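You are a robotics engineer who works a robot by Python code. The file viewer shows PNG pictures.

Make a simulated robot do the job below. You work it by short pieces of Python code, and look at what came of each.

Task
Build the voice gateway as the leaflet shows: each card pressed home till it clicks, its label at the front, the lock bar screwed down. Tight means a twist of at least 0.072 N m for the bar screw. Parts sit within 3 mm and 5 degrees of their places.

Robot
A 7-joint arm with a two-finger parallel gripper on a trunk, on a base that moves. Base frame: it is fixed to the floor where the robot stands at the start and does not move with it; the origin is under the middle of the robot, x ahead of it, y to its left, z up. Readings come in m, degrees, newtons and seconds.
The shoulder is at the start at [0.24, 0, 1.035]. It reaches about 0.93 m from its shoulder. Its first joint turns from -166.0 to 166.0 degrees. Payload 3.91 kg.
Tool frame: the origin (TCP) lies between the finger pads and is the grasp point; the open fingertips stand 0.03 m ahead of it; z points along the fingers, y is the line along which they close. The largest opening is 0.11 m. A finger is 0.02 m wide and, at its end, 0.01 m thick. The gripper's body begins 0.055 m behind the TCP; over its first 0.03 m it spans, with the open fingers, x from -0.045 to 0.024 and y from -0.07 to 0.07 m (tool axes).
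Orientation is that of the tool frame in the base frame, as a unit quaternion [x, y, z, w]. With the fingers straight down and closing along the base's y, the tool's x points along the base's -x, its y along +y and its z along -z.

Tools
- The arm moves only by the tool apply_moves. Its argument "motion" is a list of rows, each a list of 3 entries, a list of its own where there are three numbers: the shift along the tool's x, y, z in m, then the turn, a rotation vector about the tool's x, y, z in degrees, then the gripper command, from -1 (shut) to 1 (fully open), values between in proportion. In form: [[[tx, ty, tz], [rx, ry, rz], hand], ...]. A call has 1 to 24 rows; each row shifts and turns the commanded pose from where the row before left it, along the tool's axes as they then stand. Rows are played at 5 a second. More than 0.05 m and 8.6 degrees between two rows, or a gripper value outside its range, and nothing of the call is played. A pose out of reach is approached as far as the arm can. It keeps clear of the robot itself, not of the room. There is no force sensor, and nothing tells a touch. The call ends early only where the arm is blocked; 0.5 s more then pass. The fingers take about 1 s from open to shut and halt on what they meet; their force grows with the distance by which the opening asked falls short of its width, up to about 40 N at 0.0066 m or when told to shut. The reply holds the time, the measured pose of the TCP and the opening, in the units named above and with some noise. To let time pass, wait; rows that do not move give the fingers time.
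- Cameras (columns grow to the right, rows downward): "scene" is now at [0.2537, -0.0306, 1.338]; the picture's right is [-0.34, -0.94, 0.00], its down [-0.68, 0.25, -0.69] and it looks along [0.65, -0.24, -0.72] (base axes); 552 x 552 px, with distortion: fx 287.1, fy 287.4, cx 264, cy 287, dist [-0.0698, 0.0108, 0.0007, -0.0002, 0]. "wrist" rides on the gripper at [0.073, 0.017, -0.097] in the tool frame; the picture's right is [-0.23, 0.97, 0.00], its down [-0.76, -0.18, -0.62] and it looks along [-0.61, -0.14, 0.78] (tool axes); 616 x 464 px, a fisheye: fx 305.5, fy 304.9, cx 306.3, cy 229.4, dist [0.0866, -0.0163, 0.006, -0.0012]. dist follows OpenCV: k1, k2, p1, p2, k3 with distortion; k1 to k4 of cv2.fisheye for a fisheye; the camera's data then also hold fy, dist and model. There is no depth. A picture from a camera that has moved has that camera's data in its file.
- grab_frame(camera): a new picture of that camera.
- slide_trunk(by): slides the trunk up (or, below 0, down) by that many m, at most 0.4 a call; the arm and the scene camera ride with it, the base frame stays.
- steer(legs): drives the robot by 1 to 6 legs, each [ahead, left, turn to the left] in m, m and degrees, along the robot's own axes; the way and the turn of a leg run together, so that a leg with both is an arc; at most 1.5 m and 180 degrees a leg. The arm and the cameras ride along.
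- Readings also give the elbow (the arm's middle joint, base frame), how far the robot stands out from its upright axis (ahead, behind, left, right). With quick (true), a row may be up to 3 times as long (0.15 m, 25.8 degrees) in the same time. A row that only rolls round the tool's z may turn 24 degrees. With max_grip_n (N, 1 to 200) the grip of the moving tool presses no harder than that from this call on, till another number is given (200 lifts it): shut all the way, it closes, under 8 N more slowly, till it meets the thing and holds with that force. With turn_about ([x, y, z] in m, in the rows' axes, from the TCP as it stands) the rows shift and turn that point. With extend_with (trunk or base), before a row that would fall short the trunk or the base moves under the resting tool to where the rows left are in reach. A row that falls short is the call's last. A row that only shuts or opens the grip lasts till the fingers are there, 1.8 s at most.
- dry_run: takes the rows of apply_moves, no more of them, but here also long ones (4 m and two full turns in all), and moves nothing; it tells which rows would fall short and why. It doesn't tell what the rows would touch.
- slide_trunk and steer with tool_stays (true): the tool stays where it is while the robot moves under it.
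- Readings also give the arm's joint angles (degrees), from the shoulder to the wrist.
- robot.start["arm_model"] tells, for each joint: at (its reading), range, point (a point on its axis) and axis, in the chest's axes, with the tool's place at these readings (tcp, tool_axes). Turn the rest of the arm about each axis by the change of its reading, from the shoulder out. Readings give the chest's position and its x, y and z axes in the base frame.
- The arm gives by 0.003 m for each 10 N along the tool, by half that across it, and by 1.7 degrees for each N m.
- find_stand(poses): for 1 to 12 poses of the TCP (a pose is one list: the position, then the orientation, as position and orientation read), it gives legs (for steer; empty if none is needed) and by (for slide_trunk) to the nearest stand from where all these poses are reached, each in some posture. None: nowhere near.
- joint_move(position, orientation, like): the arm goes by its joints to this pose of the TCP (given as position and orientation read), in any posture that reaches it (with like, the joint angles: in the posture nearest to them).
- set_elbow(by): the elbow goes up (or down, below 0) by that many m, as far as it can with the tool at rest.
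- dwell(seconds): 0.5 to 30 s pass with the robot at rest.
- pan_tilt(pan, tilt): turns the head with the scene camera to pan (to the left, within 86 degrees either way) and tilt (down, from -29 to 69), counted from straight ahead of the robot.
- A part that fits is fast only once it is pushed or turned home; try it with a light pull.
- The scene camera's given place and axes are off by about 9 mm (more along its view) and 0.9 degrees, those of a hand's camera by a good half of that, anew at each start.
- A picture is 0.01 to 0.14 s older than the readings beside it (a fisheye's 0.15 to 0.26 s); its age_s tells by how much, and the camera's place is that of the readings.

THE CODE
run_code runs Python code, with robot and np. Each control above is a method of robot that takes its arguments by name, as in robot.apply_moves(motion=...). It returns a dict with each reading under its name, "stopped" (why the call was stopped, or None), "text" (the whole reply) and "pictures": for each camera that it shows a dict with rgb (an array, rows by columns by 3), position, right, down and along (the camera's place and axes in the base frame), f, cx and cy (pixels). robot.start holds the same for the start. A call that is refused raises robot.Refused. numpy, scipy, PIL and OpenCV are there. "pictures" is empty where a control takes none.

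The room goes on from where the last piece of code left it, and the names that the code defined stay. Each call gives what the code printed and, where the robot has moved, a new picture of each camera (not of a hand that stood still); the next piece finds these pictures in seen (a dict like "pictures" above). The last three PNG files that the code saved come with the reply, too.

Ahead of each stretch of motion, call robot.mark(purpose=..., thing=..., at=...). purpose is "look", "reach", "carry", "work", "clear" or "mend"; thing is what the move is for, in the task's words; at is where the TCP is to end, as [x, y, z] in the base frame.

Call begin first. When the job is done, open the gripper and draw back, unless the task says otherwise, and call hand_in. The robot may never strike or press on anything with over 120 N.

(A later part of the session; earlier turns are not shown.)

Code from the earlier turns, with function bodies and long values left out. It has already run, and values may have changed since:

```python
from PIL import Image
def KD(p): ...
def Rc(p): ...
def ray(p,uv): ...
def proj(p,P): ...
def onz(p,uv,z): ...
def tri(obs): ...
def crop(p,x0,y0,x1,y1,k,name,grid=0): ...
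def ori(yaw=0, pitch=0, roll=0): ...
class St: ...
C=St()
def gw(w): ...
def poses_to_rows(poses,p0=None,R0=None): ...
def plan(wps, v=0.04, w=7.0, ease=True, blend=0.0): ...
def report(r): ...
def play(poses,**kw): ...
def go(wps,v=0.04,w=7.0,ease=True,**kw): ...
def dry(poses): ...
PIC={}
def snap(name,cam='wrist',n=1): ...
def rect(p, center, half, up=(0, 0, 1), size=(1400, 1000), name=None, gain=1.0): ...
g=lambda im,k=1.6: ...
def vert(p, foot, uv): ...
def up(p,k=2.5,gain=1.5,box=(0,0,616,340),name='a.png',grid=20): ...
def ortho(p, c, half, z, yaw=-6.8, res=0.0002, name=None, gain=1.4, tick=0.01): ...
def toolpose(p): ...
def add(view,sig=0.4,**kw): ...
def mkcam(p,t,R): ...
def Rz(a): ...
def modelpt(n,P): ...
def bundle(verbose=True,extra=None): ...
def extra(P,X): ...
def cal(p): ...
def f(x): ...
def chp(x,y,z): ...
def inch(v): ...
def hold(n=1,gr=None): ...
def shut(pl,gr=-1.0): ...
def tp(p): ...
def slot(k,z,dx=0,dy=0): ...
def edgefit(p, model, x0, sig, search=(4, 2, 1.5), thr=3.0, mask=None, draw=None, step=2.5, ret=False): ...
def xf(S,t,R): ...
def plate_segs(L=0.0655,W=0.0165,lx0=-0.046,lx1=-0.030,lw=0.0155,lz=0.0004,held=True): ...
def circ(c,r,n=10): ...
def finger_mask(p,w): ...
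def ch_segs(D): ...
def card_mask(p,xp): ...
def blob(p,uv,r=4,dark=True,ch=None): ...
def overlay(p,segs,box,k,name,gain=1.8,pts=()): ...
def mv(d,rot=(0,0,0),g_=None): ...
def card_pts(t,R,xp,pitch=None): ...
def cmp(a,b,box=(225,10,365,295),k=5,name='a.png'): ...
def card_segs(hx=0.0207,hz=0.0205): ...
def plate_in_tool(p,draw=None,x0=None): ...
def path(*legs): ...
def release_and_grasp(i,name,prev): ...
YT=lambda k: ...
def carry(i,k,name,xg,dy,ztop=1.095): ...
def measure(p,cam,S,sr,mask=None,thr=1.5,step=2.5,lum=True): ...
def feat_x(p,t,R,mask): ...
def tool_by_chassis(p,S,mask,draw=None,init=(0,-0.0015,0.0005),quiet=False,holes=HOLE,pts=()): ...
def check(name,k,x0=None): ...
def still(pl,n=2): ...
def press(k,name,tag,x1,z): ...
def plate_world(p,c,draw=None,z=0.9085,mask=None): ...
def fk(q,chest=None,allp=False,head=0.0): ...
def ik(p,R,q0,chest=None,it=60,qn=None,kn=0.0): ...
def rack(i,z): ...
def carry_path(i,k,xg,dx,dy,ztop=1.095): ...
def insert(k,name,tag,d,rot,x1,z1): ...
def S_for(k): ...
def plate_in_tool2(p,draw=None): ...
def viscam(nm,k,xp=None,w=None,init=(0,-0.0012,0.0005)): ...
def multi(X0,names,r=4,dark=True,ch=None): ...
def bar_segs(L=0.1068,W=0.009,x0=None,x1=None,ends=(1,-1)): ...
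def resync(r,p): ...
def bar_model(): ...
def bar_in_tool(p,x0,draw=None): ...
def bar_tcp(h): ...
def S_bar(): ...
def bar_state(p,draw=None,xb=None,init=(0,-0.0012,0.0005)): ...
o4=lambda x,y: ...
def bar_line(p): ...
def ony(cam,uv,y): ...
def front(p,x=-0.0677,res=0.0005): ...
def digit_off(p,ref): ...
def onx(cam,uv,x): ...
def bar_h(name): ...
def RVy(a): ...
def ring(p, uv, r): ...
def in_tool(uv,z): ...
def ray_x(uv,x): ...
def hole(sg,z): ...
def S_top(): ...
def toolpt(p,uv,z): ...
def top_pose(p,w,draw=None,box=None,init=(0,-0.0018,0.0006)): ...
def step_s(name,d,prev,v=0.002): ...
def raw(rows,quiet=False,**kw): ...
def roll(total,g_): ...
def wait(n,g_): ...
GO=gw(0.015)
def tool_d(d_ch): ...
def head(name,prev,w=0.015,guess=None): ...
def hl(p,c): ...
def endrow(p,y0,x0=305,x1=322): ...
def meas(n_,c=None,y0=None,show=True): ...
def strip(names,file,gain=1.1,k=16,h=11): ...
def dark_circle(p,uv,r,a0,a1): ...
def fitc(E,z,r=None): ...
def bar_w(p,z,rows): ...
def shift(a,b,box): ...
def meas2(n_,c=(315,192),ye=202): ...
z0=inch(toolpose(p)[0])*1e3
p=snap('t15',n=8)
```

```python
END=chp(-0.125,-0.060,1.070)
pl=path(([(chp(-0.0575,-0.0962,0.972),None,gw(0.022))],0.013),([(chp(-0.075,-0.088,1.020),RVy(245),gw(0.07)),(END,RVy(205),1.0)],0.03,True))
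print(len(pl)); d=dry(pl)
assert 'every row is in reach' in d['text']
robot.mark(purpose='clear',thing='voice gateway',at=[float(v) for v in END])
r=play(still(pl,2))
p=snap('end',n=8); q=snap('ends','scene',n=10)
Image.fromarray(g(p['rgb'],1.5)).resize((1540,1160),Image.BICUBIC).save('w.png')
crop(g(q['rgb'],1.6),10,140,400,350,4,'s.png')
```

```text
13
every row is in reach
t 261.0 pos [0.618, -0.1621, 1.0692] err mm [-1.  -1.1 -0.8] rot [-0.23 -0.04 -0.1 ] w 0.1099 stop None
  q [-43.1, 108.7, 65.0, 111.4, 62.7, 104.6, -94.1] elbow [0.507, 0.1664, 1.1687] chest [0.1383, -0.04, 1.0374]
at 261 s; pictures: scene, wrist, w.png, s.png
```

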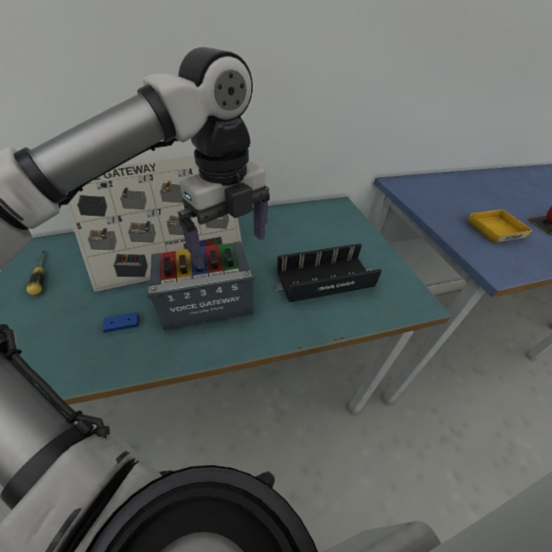

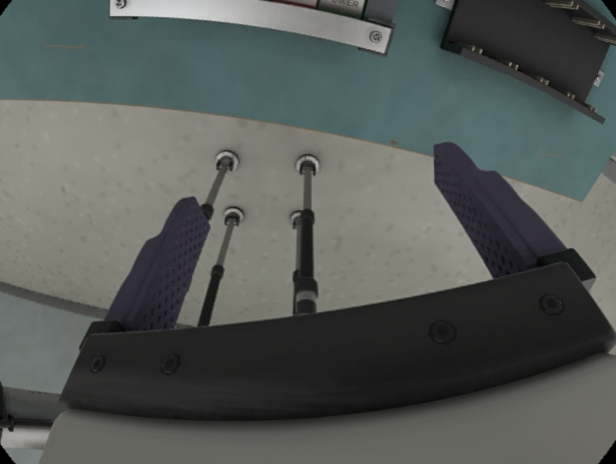

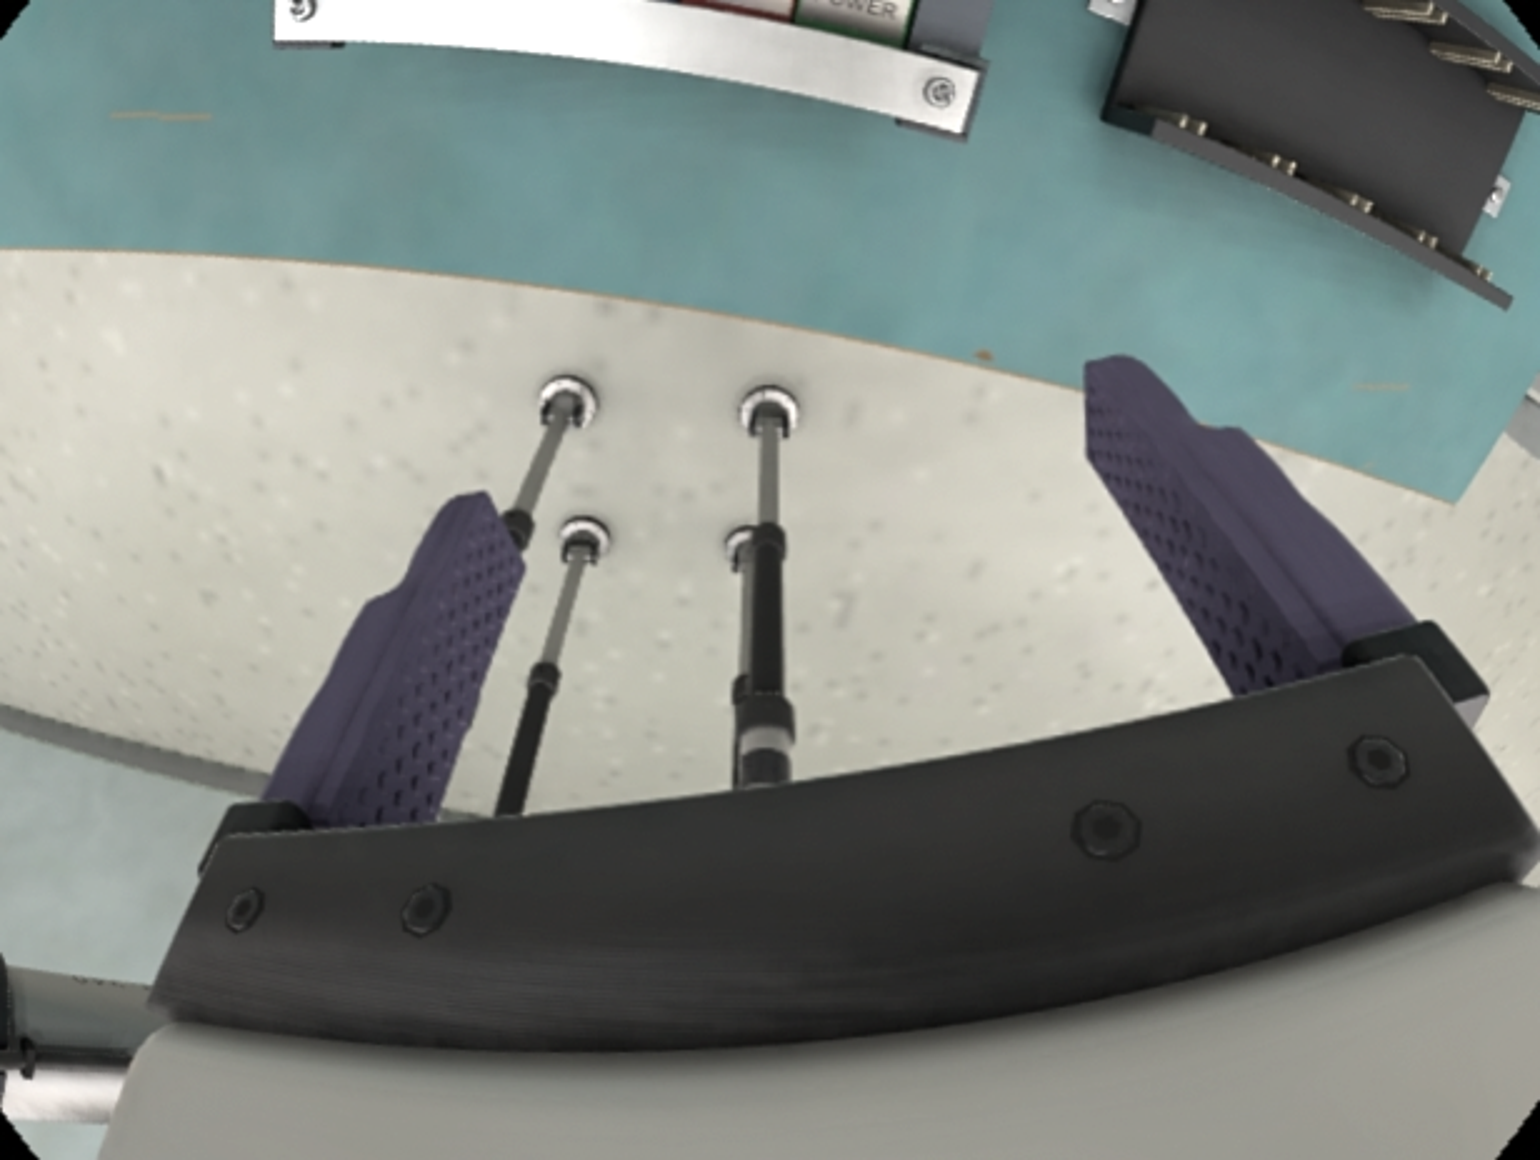

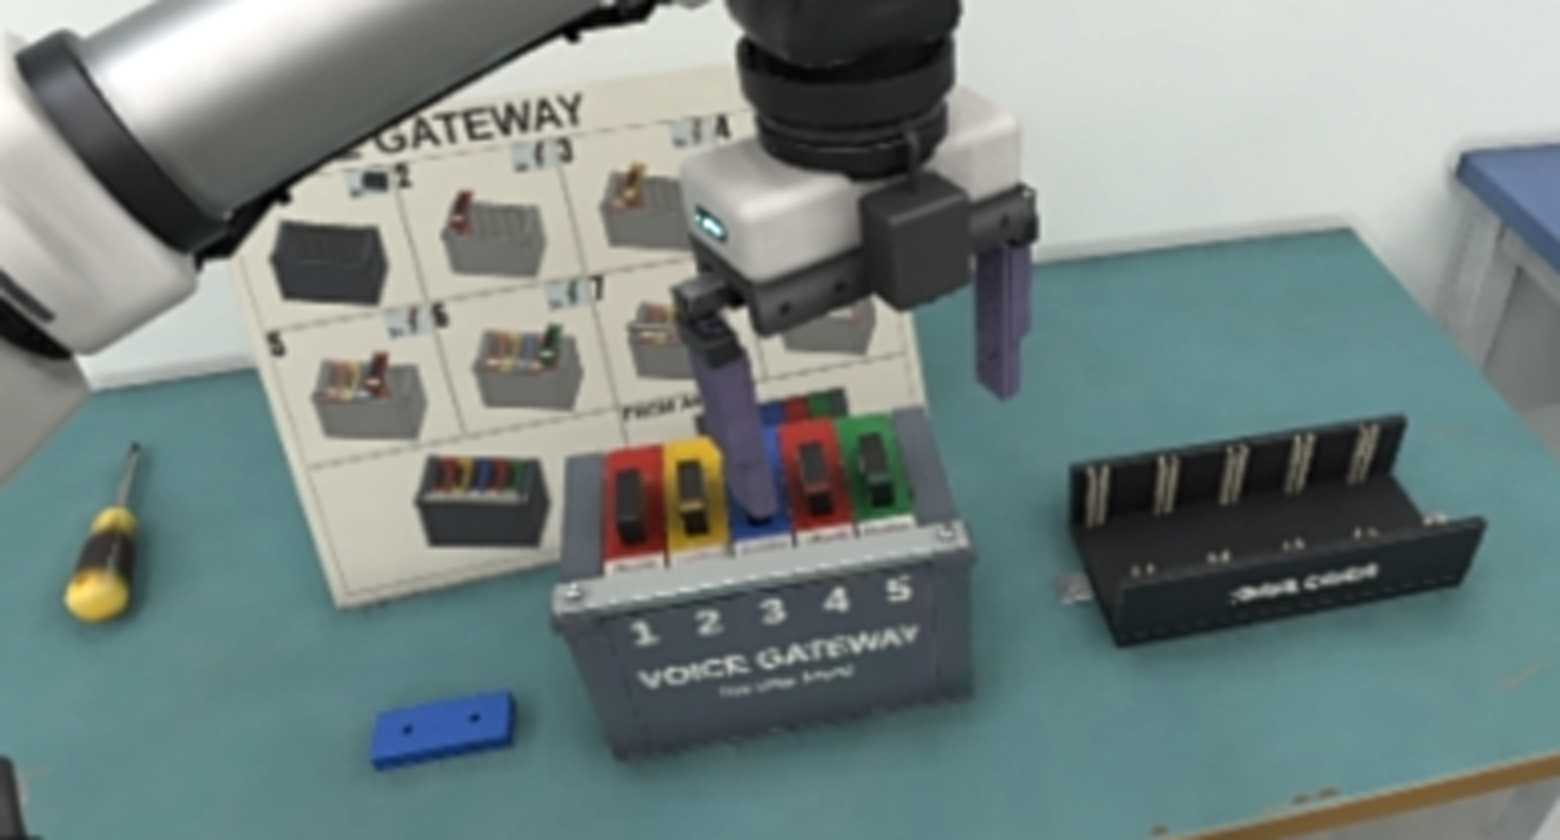

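Request:
hand_in()

```text
Handed in.
```

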